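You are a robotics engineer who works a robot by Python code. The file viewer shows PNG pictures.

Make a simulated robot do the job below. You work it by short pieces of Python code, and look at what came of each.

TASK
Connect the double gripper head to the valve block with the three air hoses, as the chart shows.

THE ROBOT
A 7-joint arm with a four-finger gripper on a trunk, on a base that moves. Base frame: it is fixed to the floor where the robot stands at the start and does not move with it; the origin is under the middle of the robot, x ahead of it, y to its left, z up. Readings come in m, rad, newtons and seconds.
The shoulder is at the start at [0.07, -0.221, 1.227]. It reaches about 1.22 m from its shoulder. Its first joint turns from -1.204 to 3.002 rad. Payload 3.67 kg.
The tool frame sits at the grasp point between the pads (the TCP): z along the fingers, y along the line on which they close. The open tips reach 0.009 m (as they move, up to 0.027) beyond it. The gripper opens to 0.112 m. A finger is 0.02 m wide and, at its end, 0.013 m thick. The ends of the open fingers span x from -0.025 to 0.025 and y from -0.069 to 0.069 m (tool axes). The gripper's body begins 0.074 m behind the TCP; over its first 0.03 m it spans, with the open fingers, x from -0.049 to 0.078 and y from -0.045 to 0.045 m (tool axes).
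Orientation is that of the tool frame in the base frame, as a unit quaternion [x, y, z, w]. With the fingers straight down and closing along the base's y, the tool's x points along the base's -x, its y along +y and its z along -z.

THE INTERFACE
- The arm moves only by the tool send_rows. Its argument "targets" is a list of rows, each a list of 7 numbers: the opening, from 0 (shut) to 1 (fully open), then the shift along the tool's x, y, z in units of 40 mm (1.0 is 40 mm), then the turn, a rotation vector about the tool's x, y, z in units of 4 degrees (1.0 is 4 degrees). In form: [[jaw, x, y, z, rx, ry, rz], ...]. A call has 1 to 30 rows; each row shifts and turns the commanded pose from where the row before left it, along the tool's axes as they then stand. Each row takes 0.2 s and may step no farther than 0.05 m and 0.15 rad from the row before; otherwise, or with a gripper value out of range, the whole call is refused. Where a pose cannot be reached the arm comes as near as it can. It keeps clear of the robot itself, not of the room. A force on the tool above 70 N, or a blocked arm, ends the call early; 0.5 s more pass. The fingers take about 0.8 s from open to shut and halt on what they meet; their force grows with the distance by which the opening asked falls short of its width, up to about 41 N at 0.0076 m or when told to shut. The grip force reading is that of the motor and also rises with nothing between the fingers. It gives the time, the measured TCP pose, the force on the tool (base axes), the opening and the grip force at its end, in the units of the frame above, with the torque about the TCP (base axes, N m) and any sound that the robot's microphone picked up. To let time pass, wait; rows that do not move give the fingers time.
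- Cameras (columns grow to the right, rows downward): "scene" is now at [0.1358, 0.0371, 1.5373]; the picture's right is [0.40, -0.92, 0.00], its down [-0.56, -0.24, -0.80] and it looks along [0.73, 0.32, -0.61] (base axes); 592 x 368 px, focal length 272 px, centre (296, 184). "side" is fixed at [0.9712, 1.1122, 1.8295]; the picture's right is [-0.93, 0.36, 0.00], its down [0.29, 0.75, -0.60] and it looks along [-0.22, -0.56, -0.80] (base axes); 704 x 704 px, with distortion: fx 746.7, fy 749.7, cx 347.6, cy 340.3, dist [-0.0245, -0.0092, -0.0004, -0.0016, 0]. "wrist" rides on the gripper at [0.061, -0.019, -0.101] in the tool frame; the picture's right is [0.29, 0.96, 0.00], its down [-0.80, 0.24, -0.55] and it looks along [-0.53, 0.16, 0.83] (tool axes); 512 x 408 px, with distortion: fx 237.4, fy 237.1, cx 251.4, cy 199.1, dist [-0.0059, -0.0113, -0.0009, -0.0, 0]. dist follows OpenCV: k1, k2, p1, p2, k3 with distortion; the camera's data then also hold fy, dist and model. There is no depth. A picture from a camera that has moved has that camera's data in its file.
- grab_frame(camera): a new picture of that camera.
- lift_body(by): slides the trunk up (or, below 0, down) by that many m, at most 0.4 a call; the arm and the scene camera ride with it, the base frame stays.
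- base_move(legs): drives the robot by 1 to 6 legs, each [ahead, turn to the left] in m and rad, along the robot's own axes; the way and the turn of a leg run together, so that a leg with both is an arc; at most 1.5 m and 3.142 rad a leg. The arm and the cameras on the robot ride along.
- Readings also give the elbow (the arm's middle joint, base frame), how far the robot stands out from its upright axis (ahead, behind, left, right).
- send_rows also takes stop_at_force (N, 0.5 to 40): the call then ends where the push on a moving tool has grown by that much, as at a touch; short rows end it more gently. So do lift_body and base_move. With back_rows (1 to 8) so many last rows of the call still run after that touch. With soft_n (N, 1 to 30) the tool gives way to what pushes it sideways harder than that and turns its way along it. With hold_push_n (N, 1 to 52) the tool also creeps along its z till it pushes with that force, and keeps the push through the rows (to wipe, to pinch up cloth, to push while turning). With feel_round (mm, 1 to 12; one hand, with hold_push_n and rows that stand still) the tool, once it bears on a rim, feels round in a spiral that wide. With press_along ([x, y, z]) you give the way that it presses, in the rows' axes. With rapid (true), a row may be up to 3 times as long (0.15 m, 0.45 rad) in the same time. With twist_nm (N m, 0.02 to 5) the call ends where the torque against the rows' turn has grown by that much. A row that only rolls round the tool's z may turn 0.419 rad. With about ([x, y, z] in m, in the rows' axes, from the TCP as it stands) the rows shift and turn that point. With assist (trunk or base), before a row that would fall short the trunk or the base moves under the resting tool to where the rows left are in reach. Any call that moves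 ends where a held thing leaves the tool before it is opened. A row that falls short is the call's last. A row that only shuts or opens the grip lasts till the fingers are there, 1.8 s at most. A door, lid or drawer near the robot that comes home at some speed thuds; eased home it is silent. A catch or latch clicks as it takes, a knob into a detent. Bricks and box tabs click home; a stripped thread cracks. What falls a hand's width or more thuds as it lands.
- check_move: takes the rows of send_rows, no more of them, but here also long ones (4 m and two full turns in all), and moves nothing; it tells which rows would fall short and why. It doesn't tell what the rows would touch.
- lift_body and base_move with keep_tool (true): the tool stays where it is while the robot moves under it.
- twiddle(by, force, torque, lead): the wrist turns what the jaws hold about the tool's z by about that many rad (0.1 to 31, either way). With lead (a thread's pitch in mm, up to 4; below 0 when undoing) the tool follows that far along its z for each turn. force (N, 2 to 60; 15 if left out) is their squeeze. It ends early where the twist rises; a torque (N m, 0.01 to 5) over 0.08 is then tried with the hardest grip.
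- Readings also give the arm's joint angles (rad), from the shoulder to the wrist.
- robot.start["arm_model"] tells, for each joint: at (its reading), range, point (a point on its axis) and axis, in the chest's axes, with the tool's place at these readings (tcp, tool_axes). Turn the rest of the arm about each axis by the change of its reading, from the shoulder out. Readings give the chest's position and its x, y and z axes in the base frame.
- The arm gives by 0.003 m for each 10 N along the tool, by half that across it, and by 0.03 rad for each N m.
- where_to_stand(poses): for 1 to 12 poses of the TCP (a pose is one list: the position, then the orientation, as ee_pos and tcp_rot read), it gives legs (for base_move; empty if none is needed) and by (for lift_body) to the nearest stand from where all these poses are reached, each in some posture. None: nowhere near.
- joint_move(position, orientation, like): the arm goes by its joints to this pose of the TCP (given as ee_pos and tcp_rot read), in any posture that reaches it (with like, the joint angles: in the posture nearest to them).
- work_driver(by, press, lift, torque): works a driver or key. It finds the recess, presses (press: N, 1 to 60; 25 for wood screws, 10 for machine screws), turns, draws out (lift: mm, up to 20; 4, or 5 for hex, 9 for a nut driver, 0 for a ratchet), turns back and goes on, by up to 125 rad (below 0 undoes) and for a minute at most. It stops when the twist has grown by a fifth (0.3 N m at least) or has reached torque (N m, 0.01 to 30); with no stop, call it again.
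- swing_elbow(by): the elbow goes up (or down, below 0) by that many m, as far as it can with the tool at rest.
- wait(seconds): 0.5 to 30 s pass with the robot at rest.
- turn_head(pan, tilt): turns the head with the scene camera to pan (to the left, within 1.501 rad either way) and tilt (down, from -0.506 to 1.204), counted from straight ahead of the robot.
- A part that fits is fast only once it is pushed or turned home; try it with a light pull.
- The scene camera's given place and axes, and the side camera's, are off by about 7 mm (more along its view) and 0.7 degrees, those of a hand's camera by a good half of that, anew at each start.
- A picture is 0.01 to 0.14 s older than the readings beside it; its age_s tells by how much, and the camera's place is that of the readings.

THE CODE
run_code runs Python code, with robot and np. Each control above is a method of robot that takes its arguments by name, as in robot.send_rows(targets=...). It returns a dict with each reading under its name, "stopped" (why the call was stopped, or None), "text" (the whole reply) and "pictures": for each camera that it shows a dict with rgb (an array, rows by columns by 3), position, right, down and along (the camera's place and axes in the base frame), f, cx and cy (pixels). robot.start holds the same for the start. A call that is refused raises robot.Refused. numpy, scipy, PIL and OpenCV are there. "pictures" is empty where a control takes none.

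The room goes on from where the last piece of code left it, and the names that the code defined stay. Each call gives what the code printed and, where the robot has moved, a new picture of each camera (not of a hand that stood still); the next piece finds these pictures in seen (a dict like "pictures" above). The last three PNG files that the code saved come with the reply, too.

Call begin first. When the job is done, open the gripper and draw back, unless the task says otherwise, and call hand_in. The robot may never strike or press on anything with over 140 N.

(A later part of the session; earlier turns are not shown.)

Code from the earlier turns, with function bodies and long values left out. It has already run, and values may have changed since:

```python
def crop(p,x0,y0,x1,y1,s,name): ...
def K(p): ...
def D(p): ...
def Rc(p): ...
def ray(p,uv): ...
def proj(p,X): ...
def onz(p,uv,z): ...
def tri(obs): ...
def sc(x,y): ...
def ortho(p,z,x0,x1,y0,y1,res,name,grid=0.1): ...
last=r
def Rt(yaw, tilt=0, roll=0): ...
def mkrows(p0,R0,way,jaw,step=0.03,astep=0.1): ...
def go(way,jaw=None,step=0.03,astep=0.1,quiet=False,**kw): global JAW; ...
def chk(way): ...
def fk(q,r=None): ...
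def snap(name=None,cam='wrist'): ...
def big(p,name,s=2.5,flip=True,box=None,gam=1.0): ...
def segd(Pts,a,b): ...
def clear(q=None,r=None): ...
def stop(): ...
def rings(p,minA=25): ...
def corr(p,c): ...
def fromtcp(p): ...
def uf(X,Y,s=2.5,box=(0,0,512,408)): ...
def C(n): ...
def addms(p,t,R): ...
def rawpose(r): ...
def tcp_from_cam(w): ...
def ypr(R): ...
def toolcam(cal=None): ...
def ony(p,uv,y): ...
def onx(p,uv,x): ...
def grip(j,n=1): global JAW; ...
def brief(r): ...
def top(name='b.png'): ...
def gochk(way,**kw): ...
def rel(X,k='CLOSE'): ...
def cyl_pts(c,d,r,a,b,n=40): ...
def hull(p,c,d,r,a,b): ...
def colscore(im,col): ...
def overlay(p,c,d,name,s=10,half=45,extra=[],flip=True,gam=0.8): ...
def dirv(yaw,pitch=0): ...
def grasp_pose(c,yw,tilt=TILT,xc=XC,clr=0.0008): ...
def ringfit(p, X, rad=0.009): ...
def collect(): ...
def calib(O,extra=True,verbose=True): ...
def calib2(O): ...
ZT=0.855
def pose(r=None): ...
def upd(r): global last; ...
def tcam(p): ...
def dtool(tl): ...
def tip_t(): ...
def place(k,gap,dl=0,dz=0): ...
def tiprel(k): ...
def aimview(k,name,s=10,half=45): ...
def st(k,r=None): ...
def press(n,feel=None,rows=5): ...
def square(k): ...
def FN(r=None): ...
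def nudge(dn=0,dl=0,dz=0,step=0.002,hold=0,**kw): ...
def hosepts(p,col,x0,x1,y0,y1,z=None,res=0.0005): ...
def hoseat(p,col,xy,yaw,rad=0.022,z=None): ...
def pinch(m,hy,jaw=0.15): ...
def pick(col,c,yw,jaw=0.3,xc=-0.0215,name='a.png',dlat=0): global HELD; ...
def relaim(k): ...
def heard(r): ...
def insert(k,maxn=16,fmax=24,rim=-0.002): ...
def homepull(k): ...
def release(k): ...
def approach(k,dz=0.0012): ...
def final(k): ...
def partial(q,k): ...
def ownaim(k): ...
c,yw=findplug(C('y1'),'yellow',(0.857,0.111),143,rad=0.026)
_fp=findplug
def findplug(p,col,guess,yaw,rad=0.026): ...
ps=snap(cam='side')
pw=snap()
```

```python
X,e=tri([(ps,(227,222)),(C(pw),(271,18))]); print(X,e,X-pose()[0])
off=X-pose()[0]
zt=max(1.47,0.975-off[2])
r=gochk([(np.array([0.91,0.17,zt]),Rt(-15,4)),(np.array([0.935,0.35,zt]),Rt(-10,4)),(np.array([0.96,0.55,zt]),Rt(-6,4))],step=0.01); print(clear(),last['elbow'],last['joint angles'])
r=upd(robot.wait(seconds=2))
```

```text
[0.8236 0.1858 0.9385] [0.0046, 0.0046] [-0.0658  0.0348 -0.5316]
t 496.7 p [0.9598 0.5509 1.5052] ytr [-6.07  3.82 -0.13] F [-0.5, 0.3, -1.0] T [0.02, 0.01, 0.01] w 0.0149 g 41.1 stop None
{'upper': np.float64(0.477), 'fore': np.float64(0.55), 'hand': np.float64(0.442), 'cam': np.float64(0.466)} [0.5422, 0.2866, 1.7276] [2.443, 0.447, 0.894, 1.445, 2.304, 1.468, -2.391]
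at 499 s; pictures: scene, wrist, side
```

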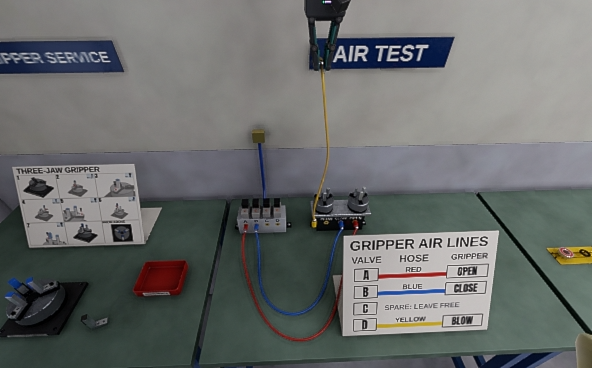

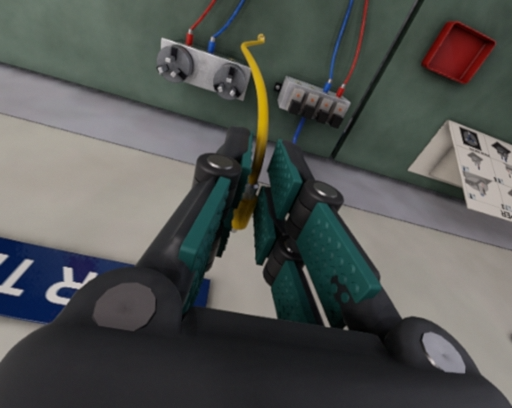

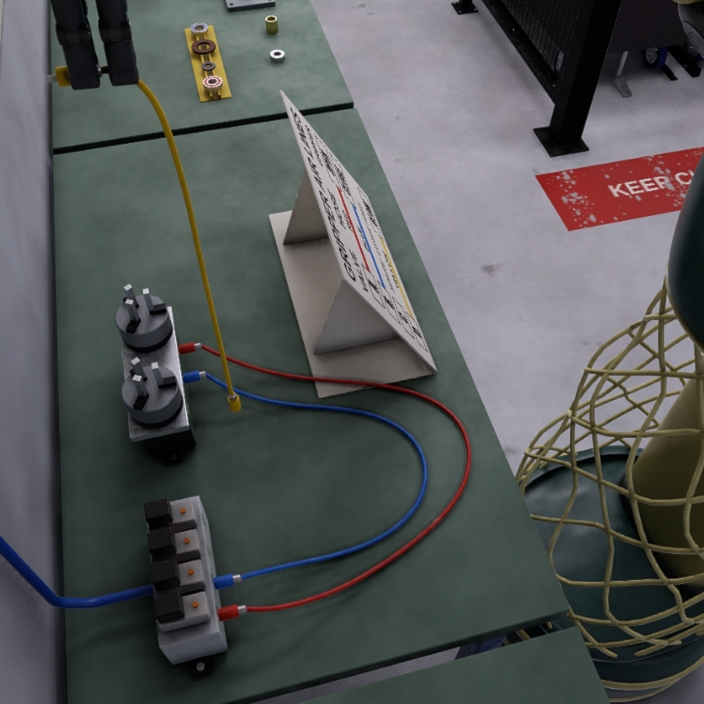

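```python
R_=Rt(-6,4)
r=gochk([(np.array([1.0,0.545,1.47]),R_),(np.array([1.0,0.545,1.40]),R_),(np.array([0.93,0.565,1.375]),R_),(np.array([0.85,0.60,1.30]),R_),(np.array([0.80,0.65,1.18]),R_)],step=0.01); print(clear(),last['elbow'],last['joint angles'])
```

```text
t 509.6 p [0.7982 0.6483 1.1813] ytr [-5.62  4.16  0.3 ] F [-0.1, -0.3, -0.3] T [-0.02, 0.05, 0.02] w 0.0149 g 40.7 stop None
{'upper': np.float64(0.453), 'fore': np.float64(0.255), 'hand': np.float64(0.131), 'cam': np.float64(0.159)} [0.5966, 0.3167, 1.6945] [2.33, 0.37, 0.726, 2.075, 1.998, 0.85, -1.841]
at 510 s; pictures: scene, wrist, side
```

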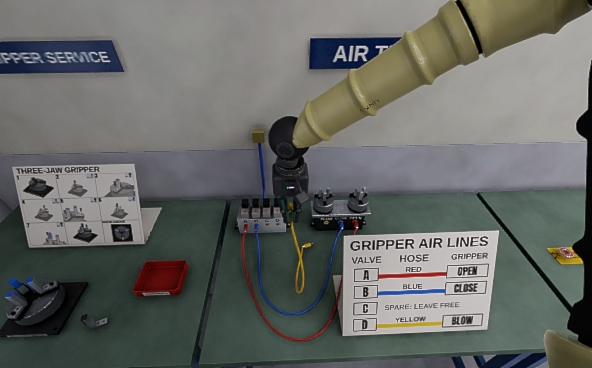

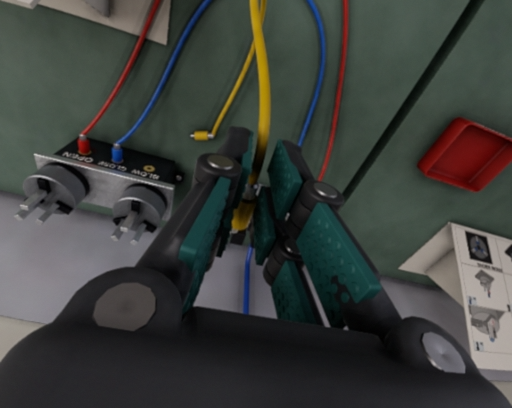

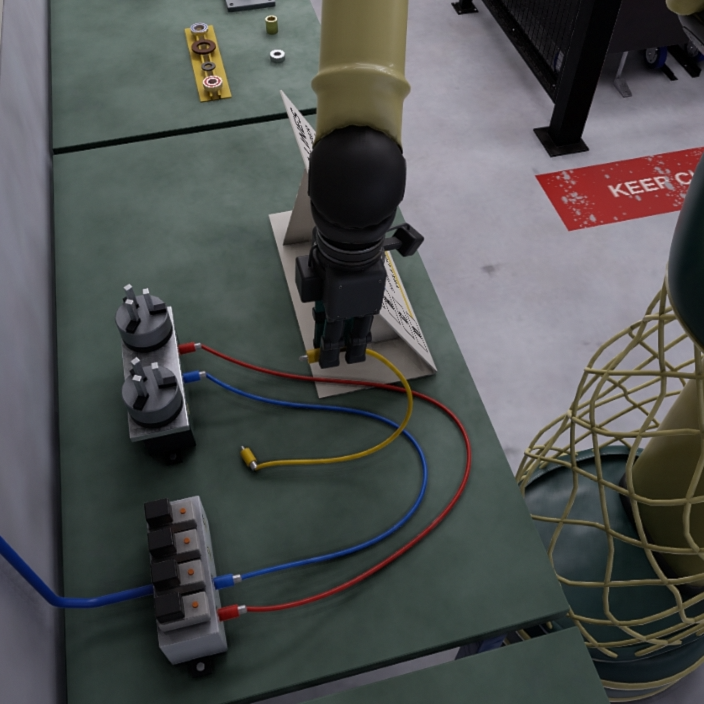

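```python
r=gochk([(np.array([0.82,0.72,1.10]),R_),(np.array([0.87,0.725,1.0]),R_),(np.array([0.905,0.70,0.94]),R_)],step=0.01); print(clear(),last['elbow'],last['joint angles'])
approach('D')
```

```text
t 517.0 p [0.9071 0.6988 0.9376] ytr [-6.03  4.   -0.42] F [0.4, 0.6, -0.5] T [0.01, 0.02, 0.02] w 0.0149 g 40.8 stop None
  off by 0.0034 m 0.4 deg
{'upper': np.float64(0.317), 'fore': np.float64(0.141), 'hand': np.float64(0.169), 'cam': np.float64(0.165)} [0.7236, 0.4294, 1.5183] [1.909, 0.133, 0.63, 1.681, 1.859, 0.682, -1.822]
t 518.0 p [0.9192 0.6836 0.9219] ytr [-6.56  3.99  0.13] F [0.3, -0.2, -0.1] T [-0.01, -0.01, -0.01] w 0.0149 g 40.8 stop None
  tip rel mm [-36.16  -0.12   2.09]
{'upper': np.float64(0.304), 'fore': np.float64(0.129), 'hand': np.float64(0.164), 'cam': np.float64(0.164)}
t 519.1 p [0.9434 0.679  0.9217] ytr [-6.13  3.97  0.09] F [-0.2, 1.1, -0.2] T [-0.01, -0.01, -0.01] w 0.0149 g 41.0 stop None
  tip rel mm [-11.64  -1.64   1.93]
{'upper': np.float64(0.295), 'fore': np.float64(0.138), 'hand': np.float64(0.182), 'cam': np.float64(0.18)}
at 519 s; pictures: scene, wrist, side, a.png
```

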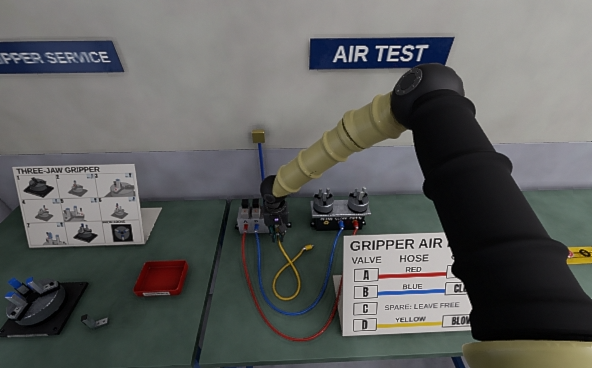

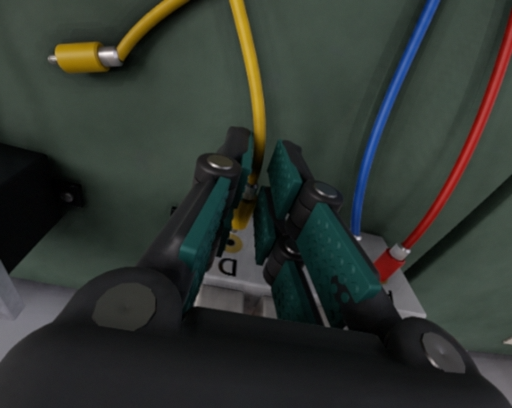

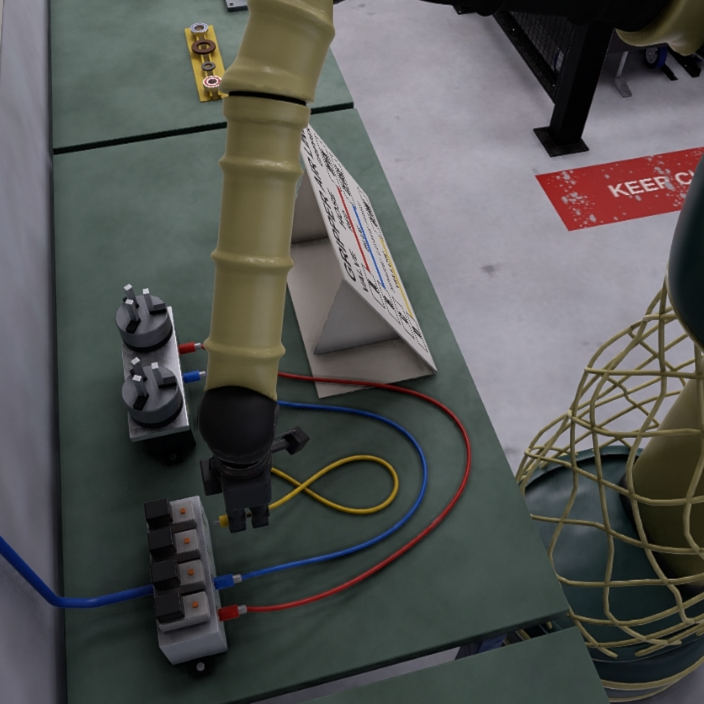

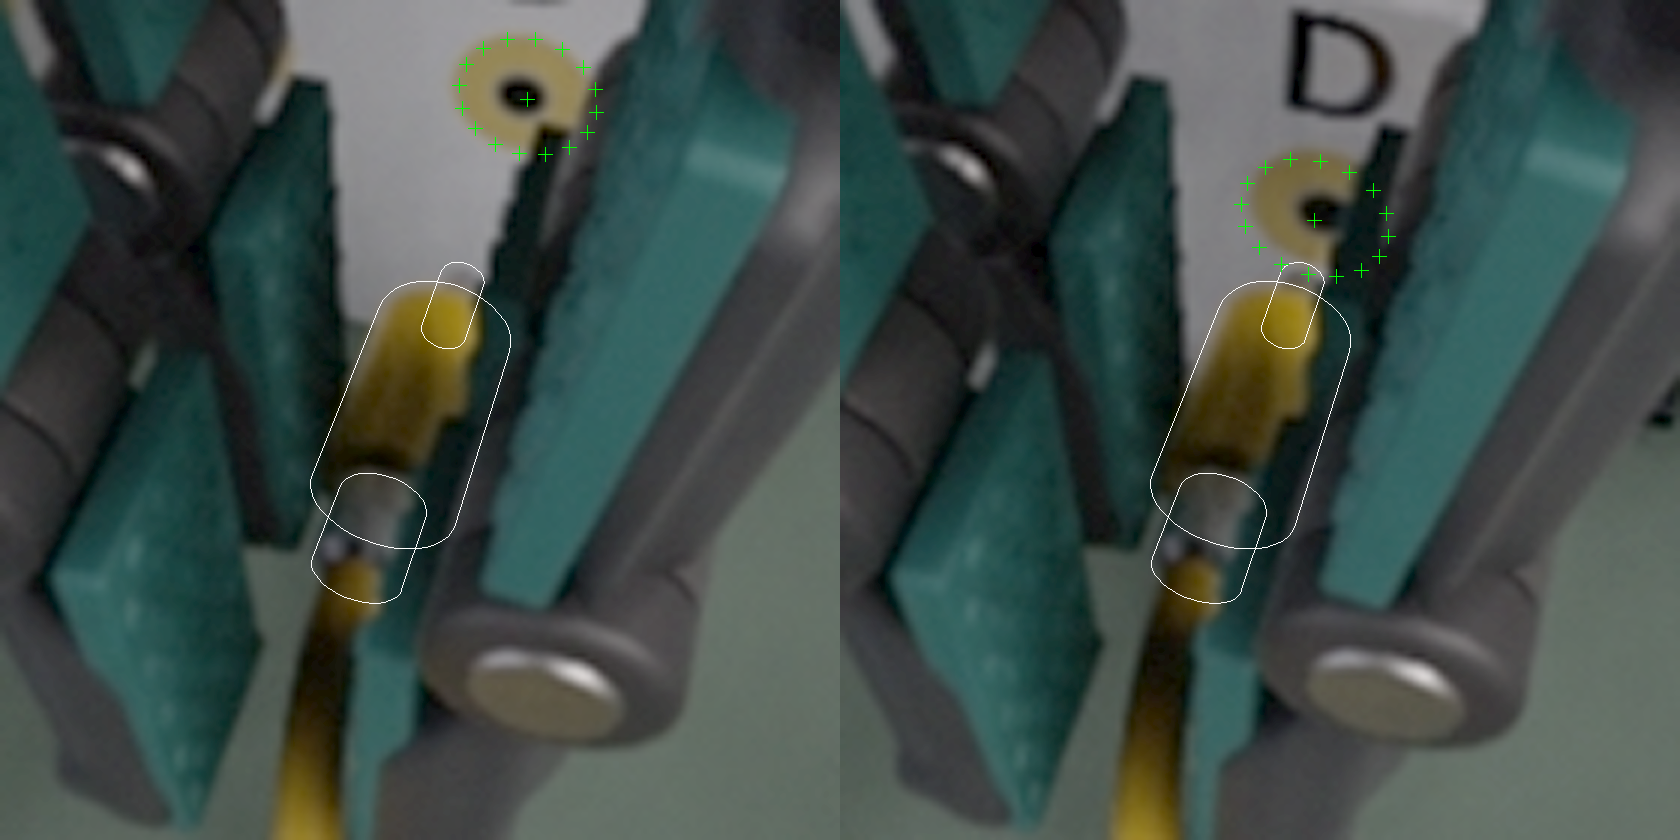

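```python
nudge(-0.025,0,0.015,step=0.008)
r=gochk([(np.array([0.895,0.62,0.955]),R_),(np.array([0.89,0.52,0.945]),R_)],step=0.01); print(clear(),last['elbow'],last['joint angles'])
r=upd(robot.swing_elbow(by=0.06)); print(clear(),r['elbow'],r['joint angles'])
approach('BLOW')
```

```text
t 524.9 p [0.8885 0.5179 0.9449] ytr [-6.16  3.95  0.12] F [0.1, -0.5, -0.5] T [0.02, -0.02, 0.01] w 0.0149 g 40.8 stop None
{'upper': np.float64(0.345), 'fore': np.float64(0.075), 'hand': np.float64(0.064), 'cam': np.float64(0.061)} [0.6764, 0.2936, 1.5426] [1.988, 0.398, 0.494, 1.808, 1.789, 0.616, -1.981]
{'upper': np.float64(0.382), 'fore': np.float64(0.076), 'hand': np.float64(0.065), 'cam': np.float64(0.062)} [0.6948, 0.4141, 1.6] [2.084, 0.138, 0.23, 1.805, 2.236, 0.353, -2.244]
t 527.4 p [0.8988 0.5027 0.9243] ytr [-6.03  3.95  0.24] F [-1.1, -0.6, -0.5] T [-0.01, 0.0, 0.02] w 0.0149 g 40.5 stop None
  off by 0.0045 m 0.4 deg
  seen C offset mm [0.   0.81 1.61]
  seen D offset mm [-0.    0.88  1.63]
  tip rel mm [-36.28   3.66   3.9 ]
{'upper': np.float64(0.366), 'fore': np.float64(0.077), 'hand': np.float64(0.073), 'cam': np.float64(0.082)}
t 528.6 p [0.9228 0.4959 0.9207] ytr [-6.54  4.03 -0.13] F [0.2, 0.2, -0.7] T [0.05, 0.04, -0.02] w 0.0149 g 40.6 stop None
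  seen D offset mm [0.   0.65 0.14]
  tip rel mm [-11.71  -0.93   0.34]
{'upper': np.float64(0.354), 'fore': np.float64(0.098), 'hand': np.float64(0.099), 'cam': np.float64(0.106)}
at 529 s; pictures: scene, wrist, side, a.png
```

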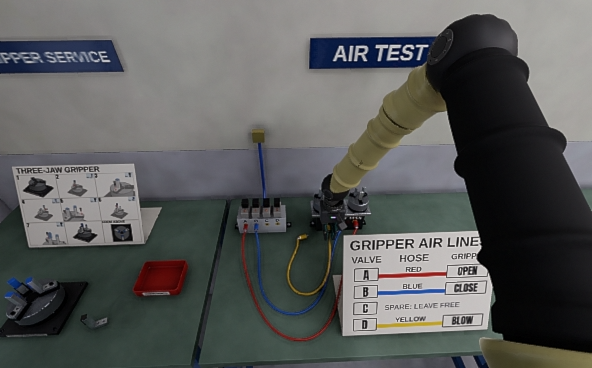

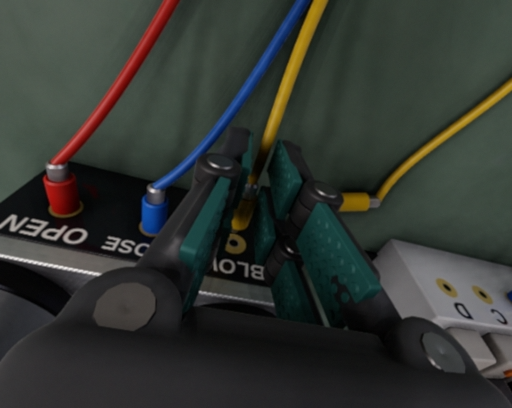

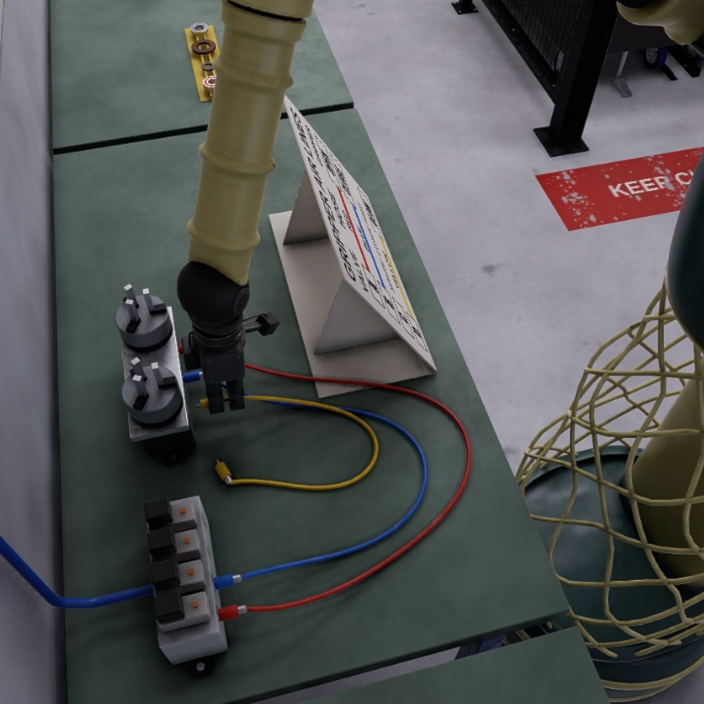

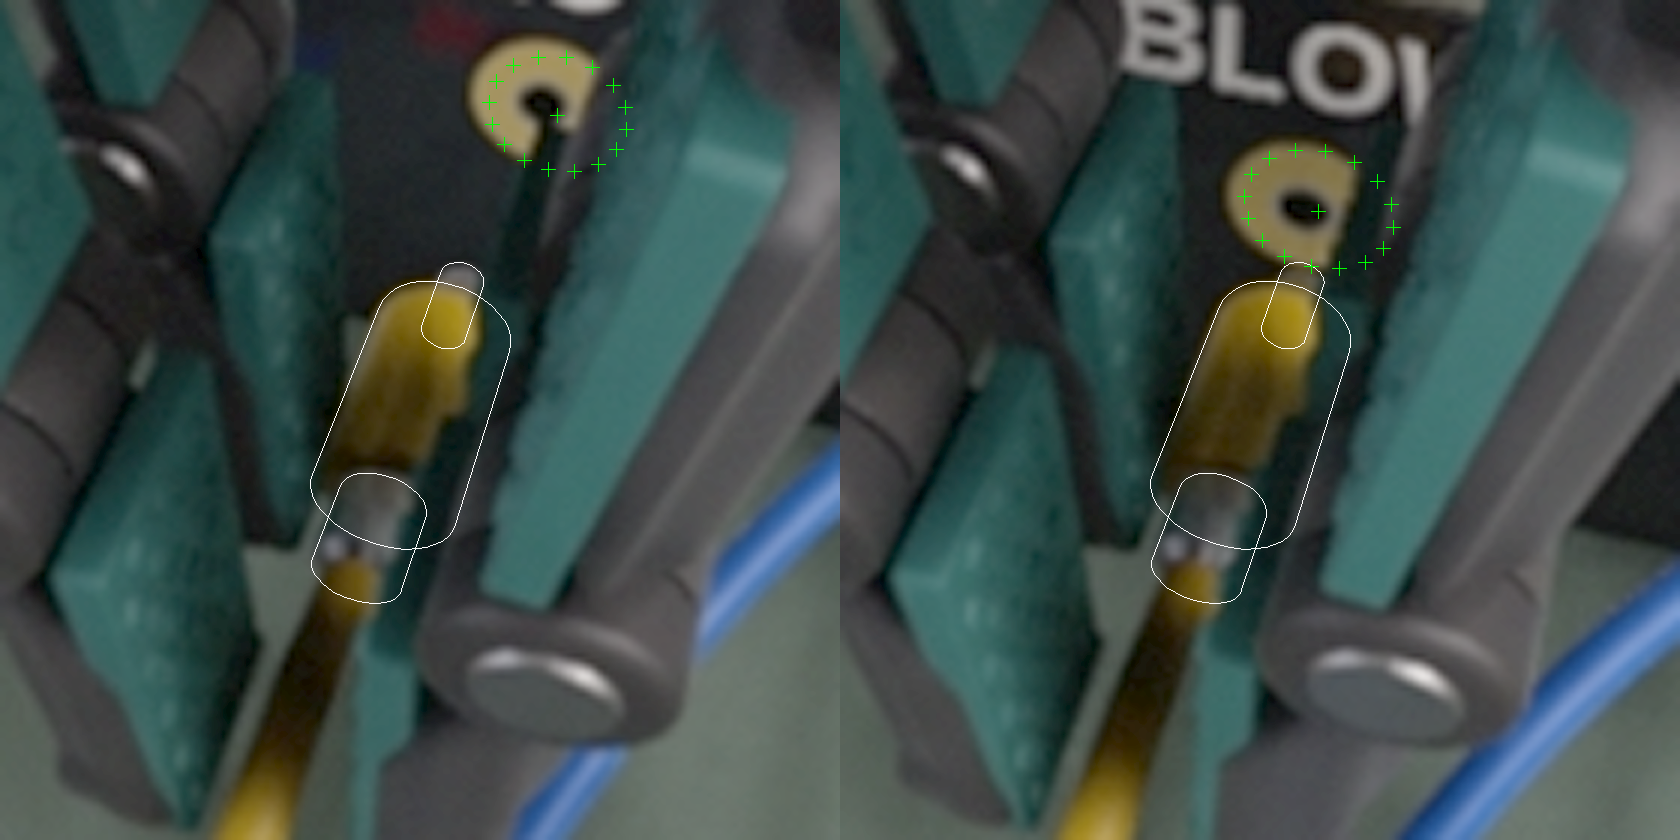

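```python
def refine(k):
    E=[]
    for dn in (-0.006,-0.005,0.004,0.004,0.003):
        nudge(dn,hold=2); E.append(np.r_[ownaim(k)])
    e=np.mean(E,0); print(e*1e3); return e
e=refine('BLOW')
nudge(0.0,-0.0002-e[1],0.0013-e[2],hold=2); e2=ownaim('BLOW')[0]
nudge(0.006,0.5*(-0.0002-e2[1]),0,hold=2); st('BLOW')
ok=insert('BLOW',26); ok=ok and homepull('BLOW'); print(ok)
aimview('BLOW','a.png');
crop(snap(cam='side'),120,320,260,450,8,'b.png')
```

```text
tip [-18.3  -1.5  -0.9] ring [ 0.   0.8 -1. ] 39.6 rel [-18.3  -2.3   0.1]
  tip [-24.3  -2.   -1.3] ring [ 0.   0.4 -1.2] 40.1 rel [-24.3  -2.4  -0.1]
  tip [-21.   -1.1  -1.1] ring [ 0.  1. -1.] 37.8 rel [-21.   -2.1  -0.1]
  tip [-15.6  -2.1  -0.3] ring [0.  0.4 0.2] 34.4 rel [-15.6  -2.5  -0.5]
  tip [-12.6  -3.2  -1.1] ring [ 0.  -0.4  0. ] 33.3 rel [-12.6  -2.8  -1.1]
[-18.3711  -2.4254  -0.3344 -18.3711  -1.9854  -0.9344]
  tip [-12.2  -0.5   0.7] ring [ 0.   0.2 -0.6] 34.4 rel [-12.2  -0.7   1.3]
t 535.9 tip [-7.1 -0.9  1.1] F nlz [ 0.3  0.3 -0. ] T [-0.01, -0.01, 0.02] w 0.0149 stop 
t 536.8 tip [-6.2 -0.5  1. ] F nlz [-0.1  0.3 -0.1] T [-0.01, 0.02, 0.03] w 0.0149 stop 
t 537.7 tip [-4.  -0.9  1.5] F nlz [-0.3  0.1  0. ] T [0.0, 0.0, 0.03] w 0.0149 stop 
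t 538.6 tip [-4.1 -0.9  1.5] F nlz [-0.1  0.3 -0.5] T [-0.01, 0.03, -0.01] w 0.0149 stop 
t 539.6 tip [-4.2  0.8  0.7] F nlz [-0.1 -0.1 -0.1] T [-0.03, 0.0, -0.01] w 0.0149 stop 
t 540.5 tip [-2.4  0.4  1.5] F nlz [-0.2  0.7  0. ] T [0.06, -0.04, 0.05] w 0.0149 stop 
t 541.4 tip [-1.6  1.2  2.2] F nlz [-1.7  1.4 -0.7] T [0.06, 0.08, 0.07] w 0.0149 stop 
t 542.3 tip [-1.   1.2  2.2] F nlz [-3.4  1.6  0.5] T [0.04, 0.07, 0.06] w 0.0149 stop 
t 543.2 tip [0.9 0.7 0.5] F nlz [-4.1 -0.3  1.2] T [-0.02, 0.04, -0.04] w 0.0149 stop 
t 544.1 tip [1.2 0.8 0.5] F nlz [-5.6 -0.9  1.4] T [-0.01, 0.03, -0.04] w 0.0149 stop 
t 545.0 tip [-0.4  0.4  1.3] F nlz [-5.5 -1.   1.4] T [0.01, 0.09, -0.06] w 0.0149 stop 
t 545.9 tip [ 1.2 -0.2  1.7] F nlz [-8.2 -0.5  1.8] T [-0.09, 0.09, 0.01] w 0.0149 stop 
t 546.8 tip [ 1.5 -0.2  1.5] F nlz [-9.2 -0.3  0.3] T [0.04, 0.16, -0.01] w 0.0149 stop 
t 547.7 tip [ 1.5 -0.1  1.5] F nlz [-10.6  -0.1   1.6] T [0.04, 0.17, 0.0] w 0.0149 stop 
t 548.6 tip [ 2.  -0.1  1.5] F nlz [-12.1   0.    2. ] T [0.02, 0.2, -0.03] w 0.0149 stop 
t 549.5 tip [2.3 0.2 1.6] F nlz [-12.8   0.6  -0.2] T [0.02, 0.28, 0.02] w 0.0149 stop 
t 550.4 tip [ 3.4 -0.3  0.7] F nlz [-15.1   0.7  -0.2] T [0.07, 0.3, 0.01] w 0.0149 stop 
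t 551.3 tip [6.1 0.8 1.4] F nlz [-12.1   1.2  -0.9] T [0.08, 0.29, 0.04] w 0.0149 stop  ('heard', 'snap')
t 552.2 tip [7.2 0.7 1.3] F nlz [-11.6   1.1  -0.6] T [0.1, 0.28, 0.08] w 0.0149 stop 
t 553.1 tip [7.3 0.6 1.3] F nlz [-14.5   1.4   1.1] T [0.06, 0.19, 0.05] w 0.0149 stop 
t 554.0 tip [7.3 0.6 1.3] F nlz [-17.4   1.    1.6] T [0.07, 0.27, 0.05] w 0.0149 stop 
t 554.9 tip [ 8.  -0.7  2.6] F nlz [-13.1   0.6   1. ] T [0.05, 0.2, 0.05] w 0.0149 stop 
t 555.8 tip [7.3 0.5 2.3] F nlz [-7.6  0.4  0.4] T [0.03, 0.12, 0.01] w 0.0149 stop 
t 556.7 tip [7.3 0.5 2.4] F nlz [-1.5 -0.9 -1.3] T [-0.01, 0.08, -0.05] w 0.0149 stop 
t 557.6 tip [6.9 1.1 2. ] F nlz [ 1.7 -2.4 -1.9] T [-0.04, 0.05, -0.08] w 0.0149 stop 
t 558.5 tip [ 6.6 -0.2  1.2] F nlz [ 4.1 -3.1 -2.2] T [-0.04, 0.01, -0.12] w 0.0149 stop 
t 559.4 tip [ 7.8 -0.6  1.6] F nlz [ 6.8 -1.4 -2.6] T [-0.02, -0.01, -0.05] w 0.0149 stop 
holds
True
  tip rel mm [ 7.81 -0.61  1.57]
at 559 s; pictures: scene, wrist, side, a.png, b.png
```

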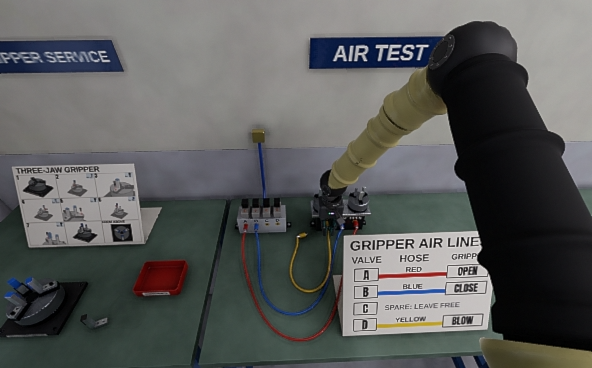

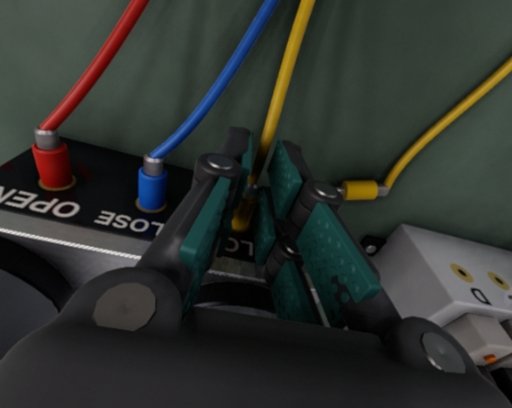

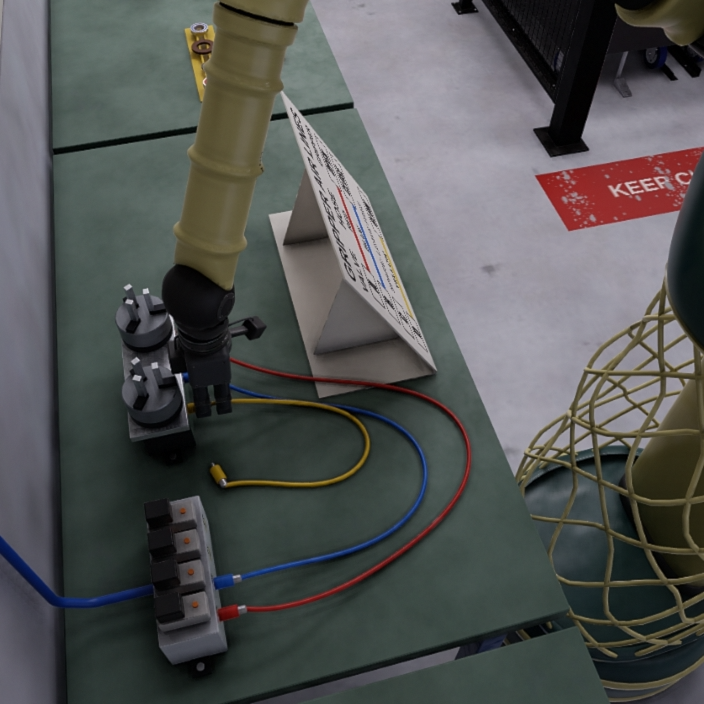

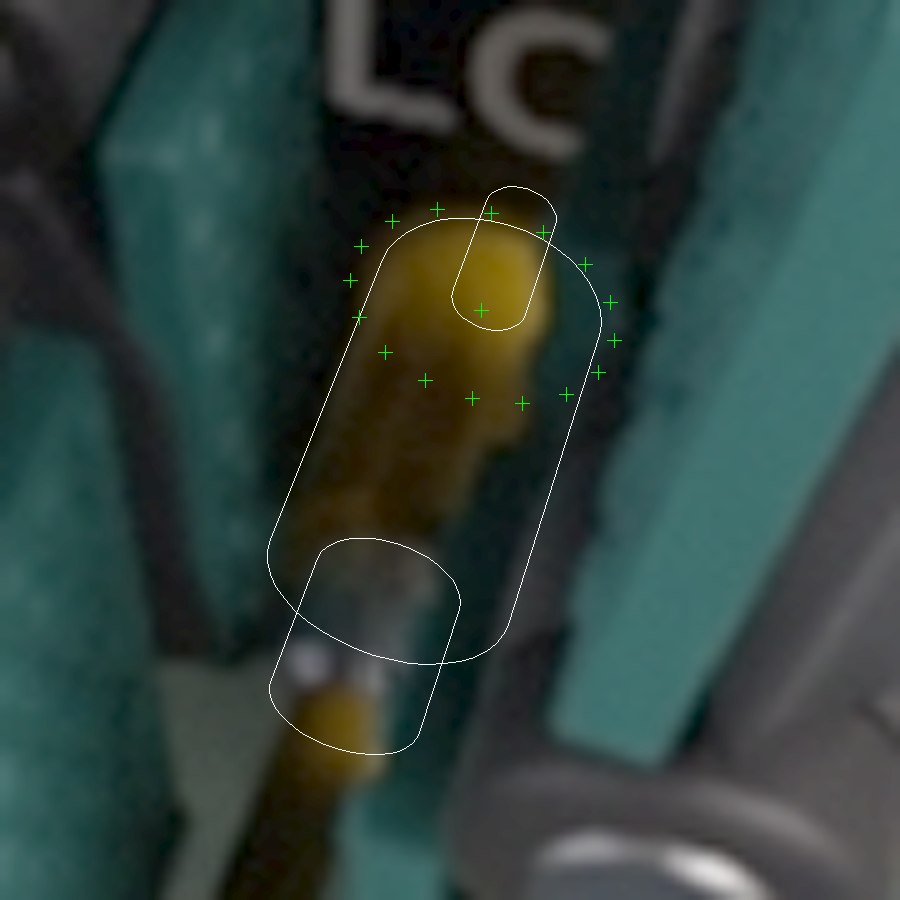

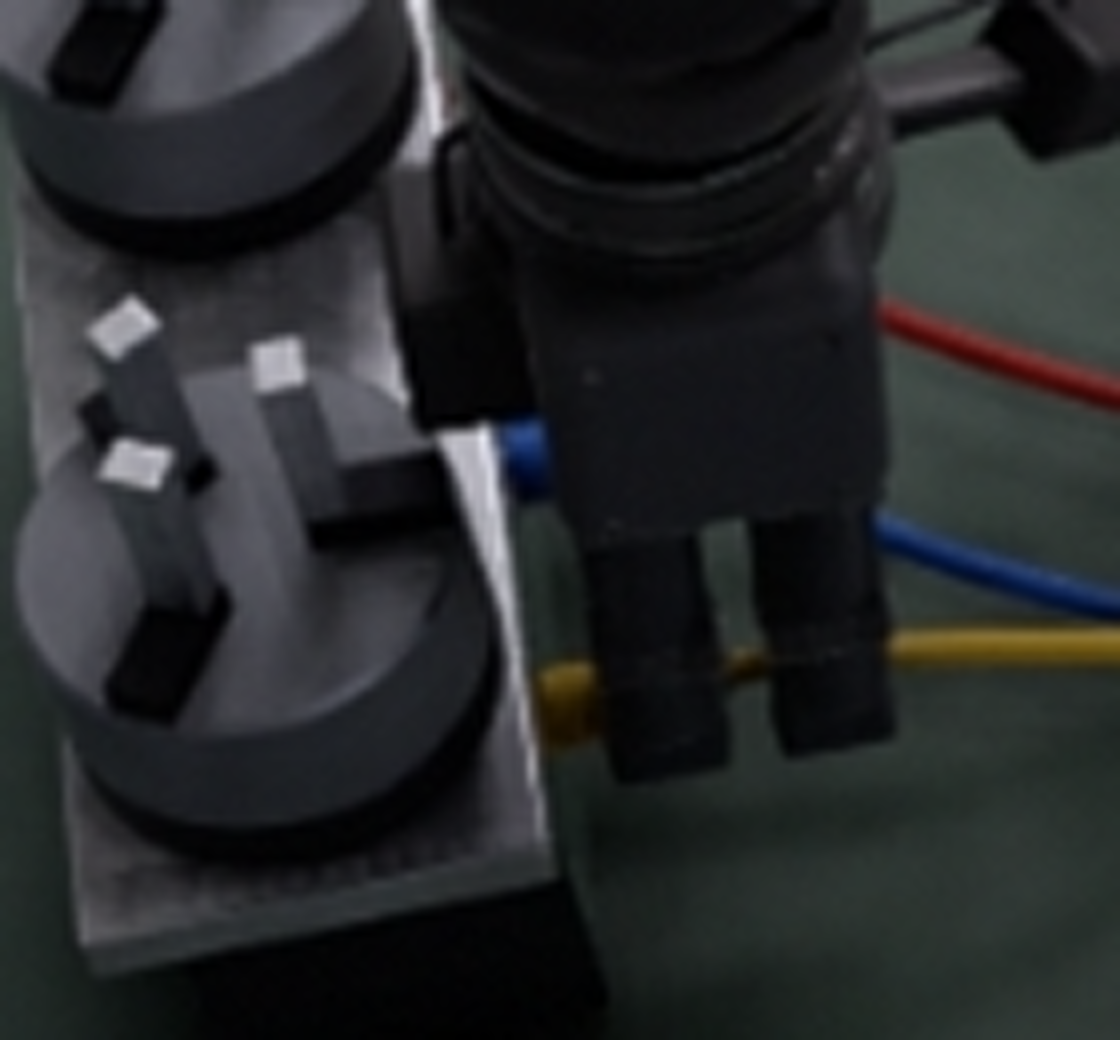

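```python
release('BLOW')
r=gochk([(np.array([0.90,0.54,0.97]),Rt(-6,2)),(np.array([0.905,0.615,0.95]),Rt(-12,0)),(np.array([0.905,0.615,0.93]),Rt(-12,0))],jaw=0.45,step=0.015); print(clear())
p=snap('y2'); ortho(C(p),ZT+0.003,0.82,1.02,0.50,0.74,0.00025,'a.png',0.02);
```

```text
t 560.3 tip [7.2 0.7 1.8] F nlz [ 2.3  0.3 -1.7] T [0.05, -0.01, 0.0] w 0.0149 stop 
t 561.2 p [0.9412 0.4946 0.9218] ytr [-6.63  3.8  -0.16] F [-0.1, 0.0, 0.0] T [0.02, 0.01, -0.01] w 0.0248 g 0.1 stop None ('mean force', [0.78, -0.15, -0.49])
t 564.0 p [0.9191 0.4994 0.9584] ytr [-6.53  3.97 -0.34] F [0.5, -0.7, 0.5] T [0.0, -0.01, -0.02] w 0.0248 g 0.1 stop None
t 566.9 p [0.9049 0.6159 0.9315] ytr [-11.81  -0.03   0.11] F [0.0, -0.3, -0.5] T [0.01, -0.04, 0.0] w 0.0508 g 0.0 stop None
{'upper': np.float64(0.358), 'fore': np.float64(0.118), 'hand': np.float64(0.121), 'cam': np.float64(0.113)}
at 567 s; pictures: scene, wrist, side, a.png
```

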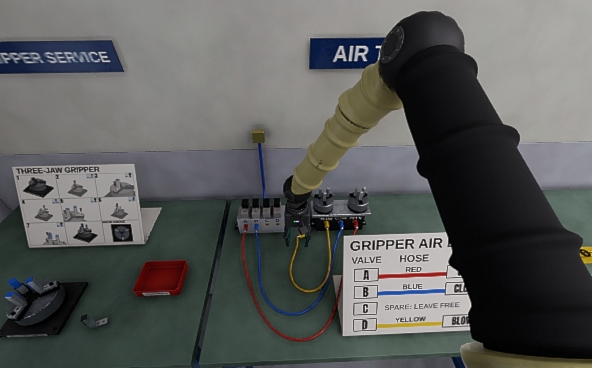

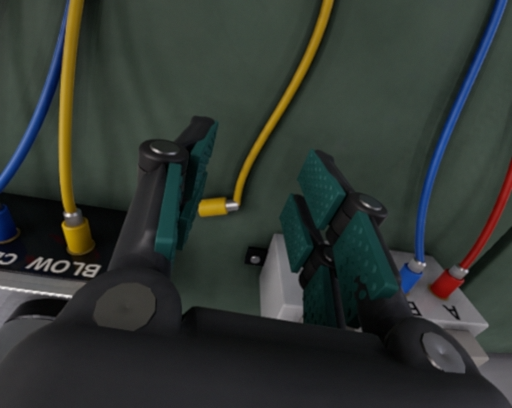

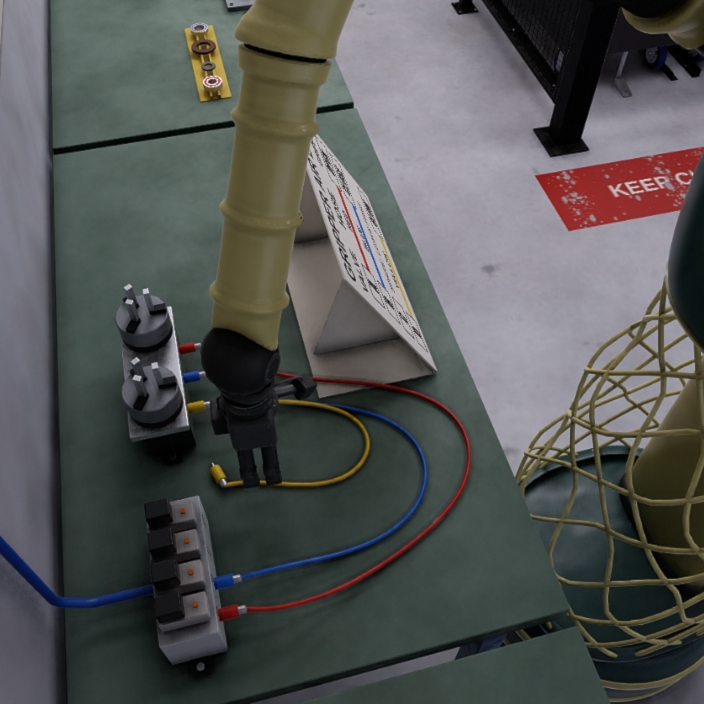

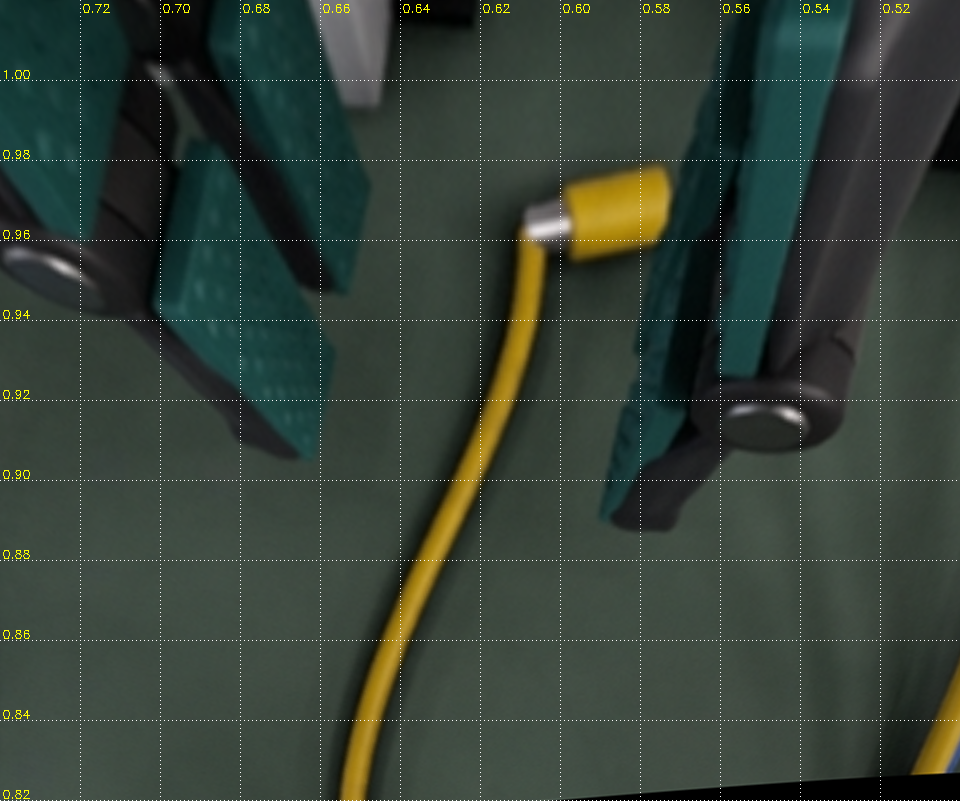

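```python
m,hy=hoseat(C('y2'),'yellow',(0.908,0.62),-22)
pinch(m,hy)
r=go([(np.r_[m,0.916],Rt(hy,0)),((0.92,0.625,0.916),Rt(-16,0))],step=0.008,astep=0.06)
r=go([((0.885,0.635,0.911),Rt(-16,0)),((0.855,0.644,0.881),Rt(-16,0))],step=0.005); print(clear())
grip(0.15)
r=go(((0.86,0.643,0.91),Rt(-16,0)),step=0.01)
r=go(((0.895,0.632,0.92),Rt(-12,4)),jaw=0.4,step=0.015)
p=snap('y3'); ortho(C(p),ZT+0.006,0.84,1.0,0.54,0.72,0.0002,'a.png',0.02);
```

```text
hose [0.908 0.62 ] -22.827431057150168 [0.0021 0.0127]
t 568.0 p [0.9091 0.6184 0.8938] ytr [-23.06   0.17   0.11] F [0.9, 0.1, 0.4] T [0.0, -0.01, 0.01] w 0.0168 g 0.0 stop None
t 569.8 p [0.9058 0.6203 0.8782] ytr [-23.02  -0.4    0.09] F [0.0, -0.2, -0.2] T [-0.01, 0.01, 0.0] w 0.0168 g 0.0 stop None
t 570.4 p [0.9059 0.62   0.8781] ytr [-23.02  -0.41   0.1 ] F [0.3, 0.1, -0.2] T [-0.01, 0.01, -0.04] w 0.0055 g 16.8 stop None ('mean force', [0.16, -0.18, 0.5])
t 572.2 p [0.9201 0.6255 0.9165] ytr [-15.7    0.24  -0.32] F [0.1, 0.2, 0.2] T [-0.02, 0.03, -0.02] w 0.0055 g 16.4 stop None
t 576.1 p [0.8563 0.6429 0.8805] ytr [-16.12  -0.     0.01] F [0.0, 0.5, 0.4] T [0.0, -0.02, 0.02] w 0.0055 g 16.3 stop None
{'upper': np.float64(0.343), 'fore': np.float64(0.088), 'hand': np.float64(0.102), 'cam': np.float64(0.118)}
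t 576.7 p [0.8566 0.6427 0.8802] ytr [-16.12  -0.04   0.02] F [0.4, 0.1, 0.1] T [0.0, 0.02, 0.0] w 0.0164 g 0.3 stop None ('mean force', [0.05, -0.11, 0.22])
t 578.0 p [0.8582 0.6423 0.9095] ytr [-15.99  -0.1    0.08] F [0.0, -0.9, -0.2] T [0.01, 0.02, -0.01] w 0.0164 g 0.1 stop None
t 579.8 p [0.8962 0.6329 0.9203] ytr [-12.26   4.16  -0.09] F [-0.1, 0.5, -0.5] T [0.02, -0.01, -0.04] w 0.0443 g 0.2 stop None
at 580 s; pictures: scene, wrist, side, a.png
```

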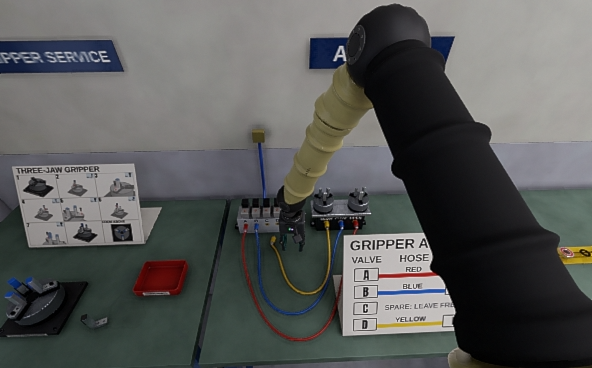

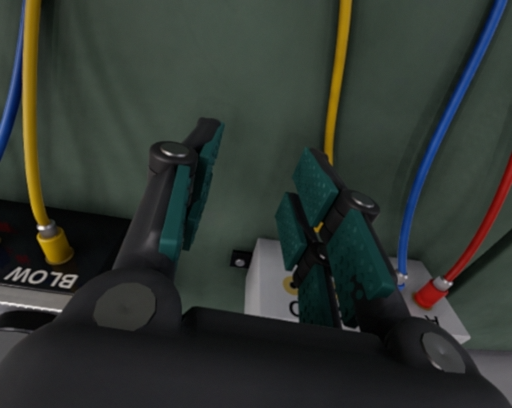

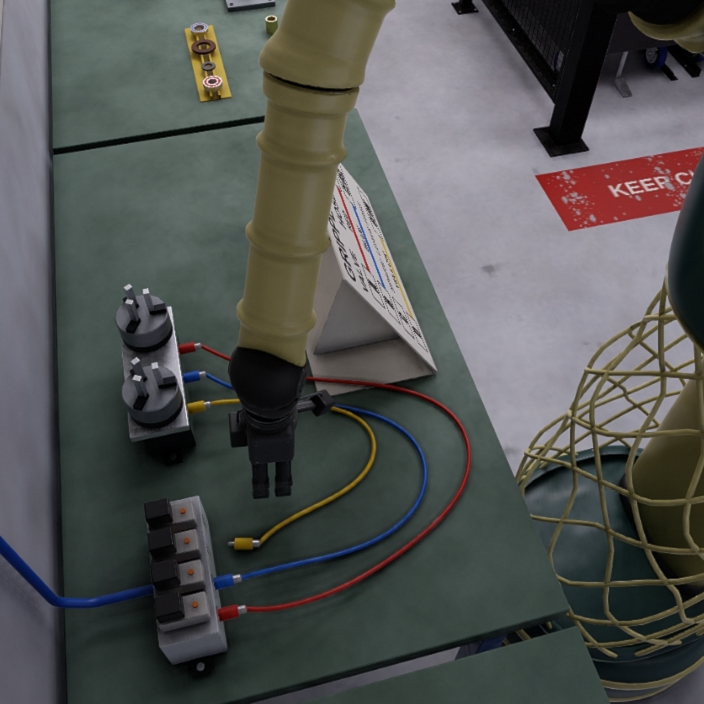

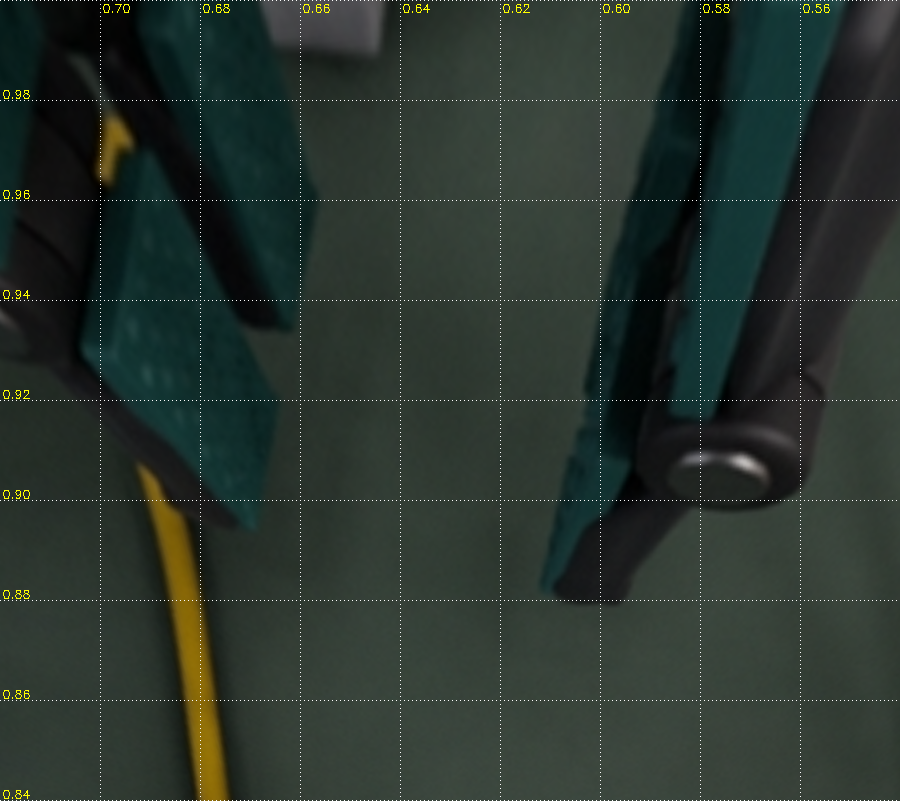

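```python
r=go([((0.905,0.66,0.945),Rt(-12,4)),((0.93,0.703,0.94),Rt(-12,4))],jaw=0.3,step=0.015)
p=snap('y4'); ortho(C(p),ZT+0.006,0.87,1.02,0.63,0.79,0.0002,'a.png',0.02);
c,yw=findplug(C(p),'yellow',(0.965,0.70),-18); overlay(C(p),c,dirv(yw),'b.png')
```

```text
t 582.1 p [0.9275 0.7035 0.9396] ytr [-11.6    4.17  -0.1 ] F [0.1, -0.1, 0.1] T [-0.01, -0.01, 0.02] w 0.0337 g 0.1 stop None
plug [956.1502 698.2819 -20.8106   7.5596] rms 0.2831014833649974
at 582 s; pictures: scene, wrist, side, a.png, b.png
```

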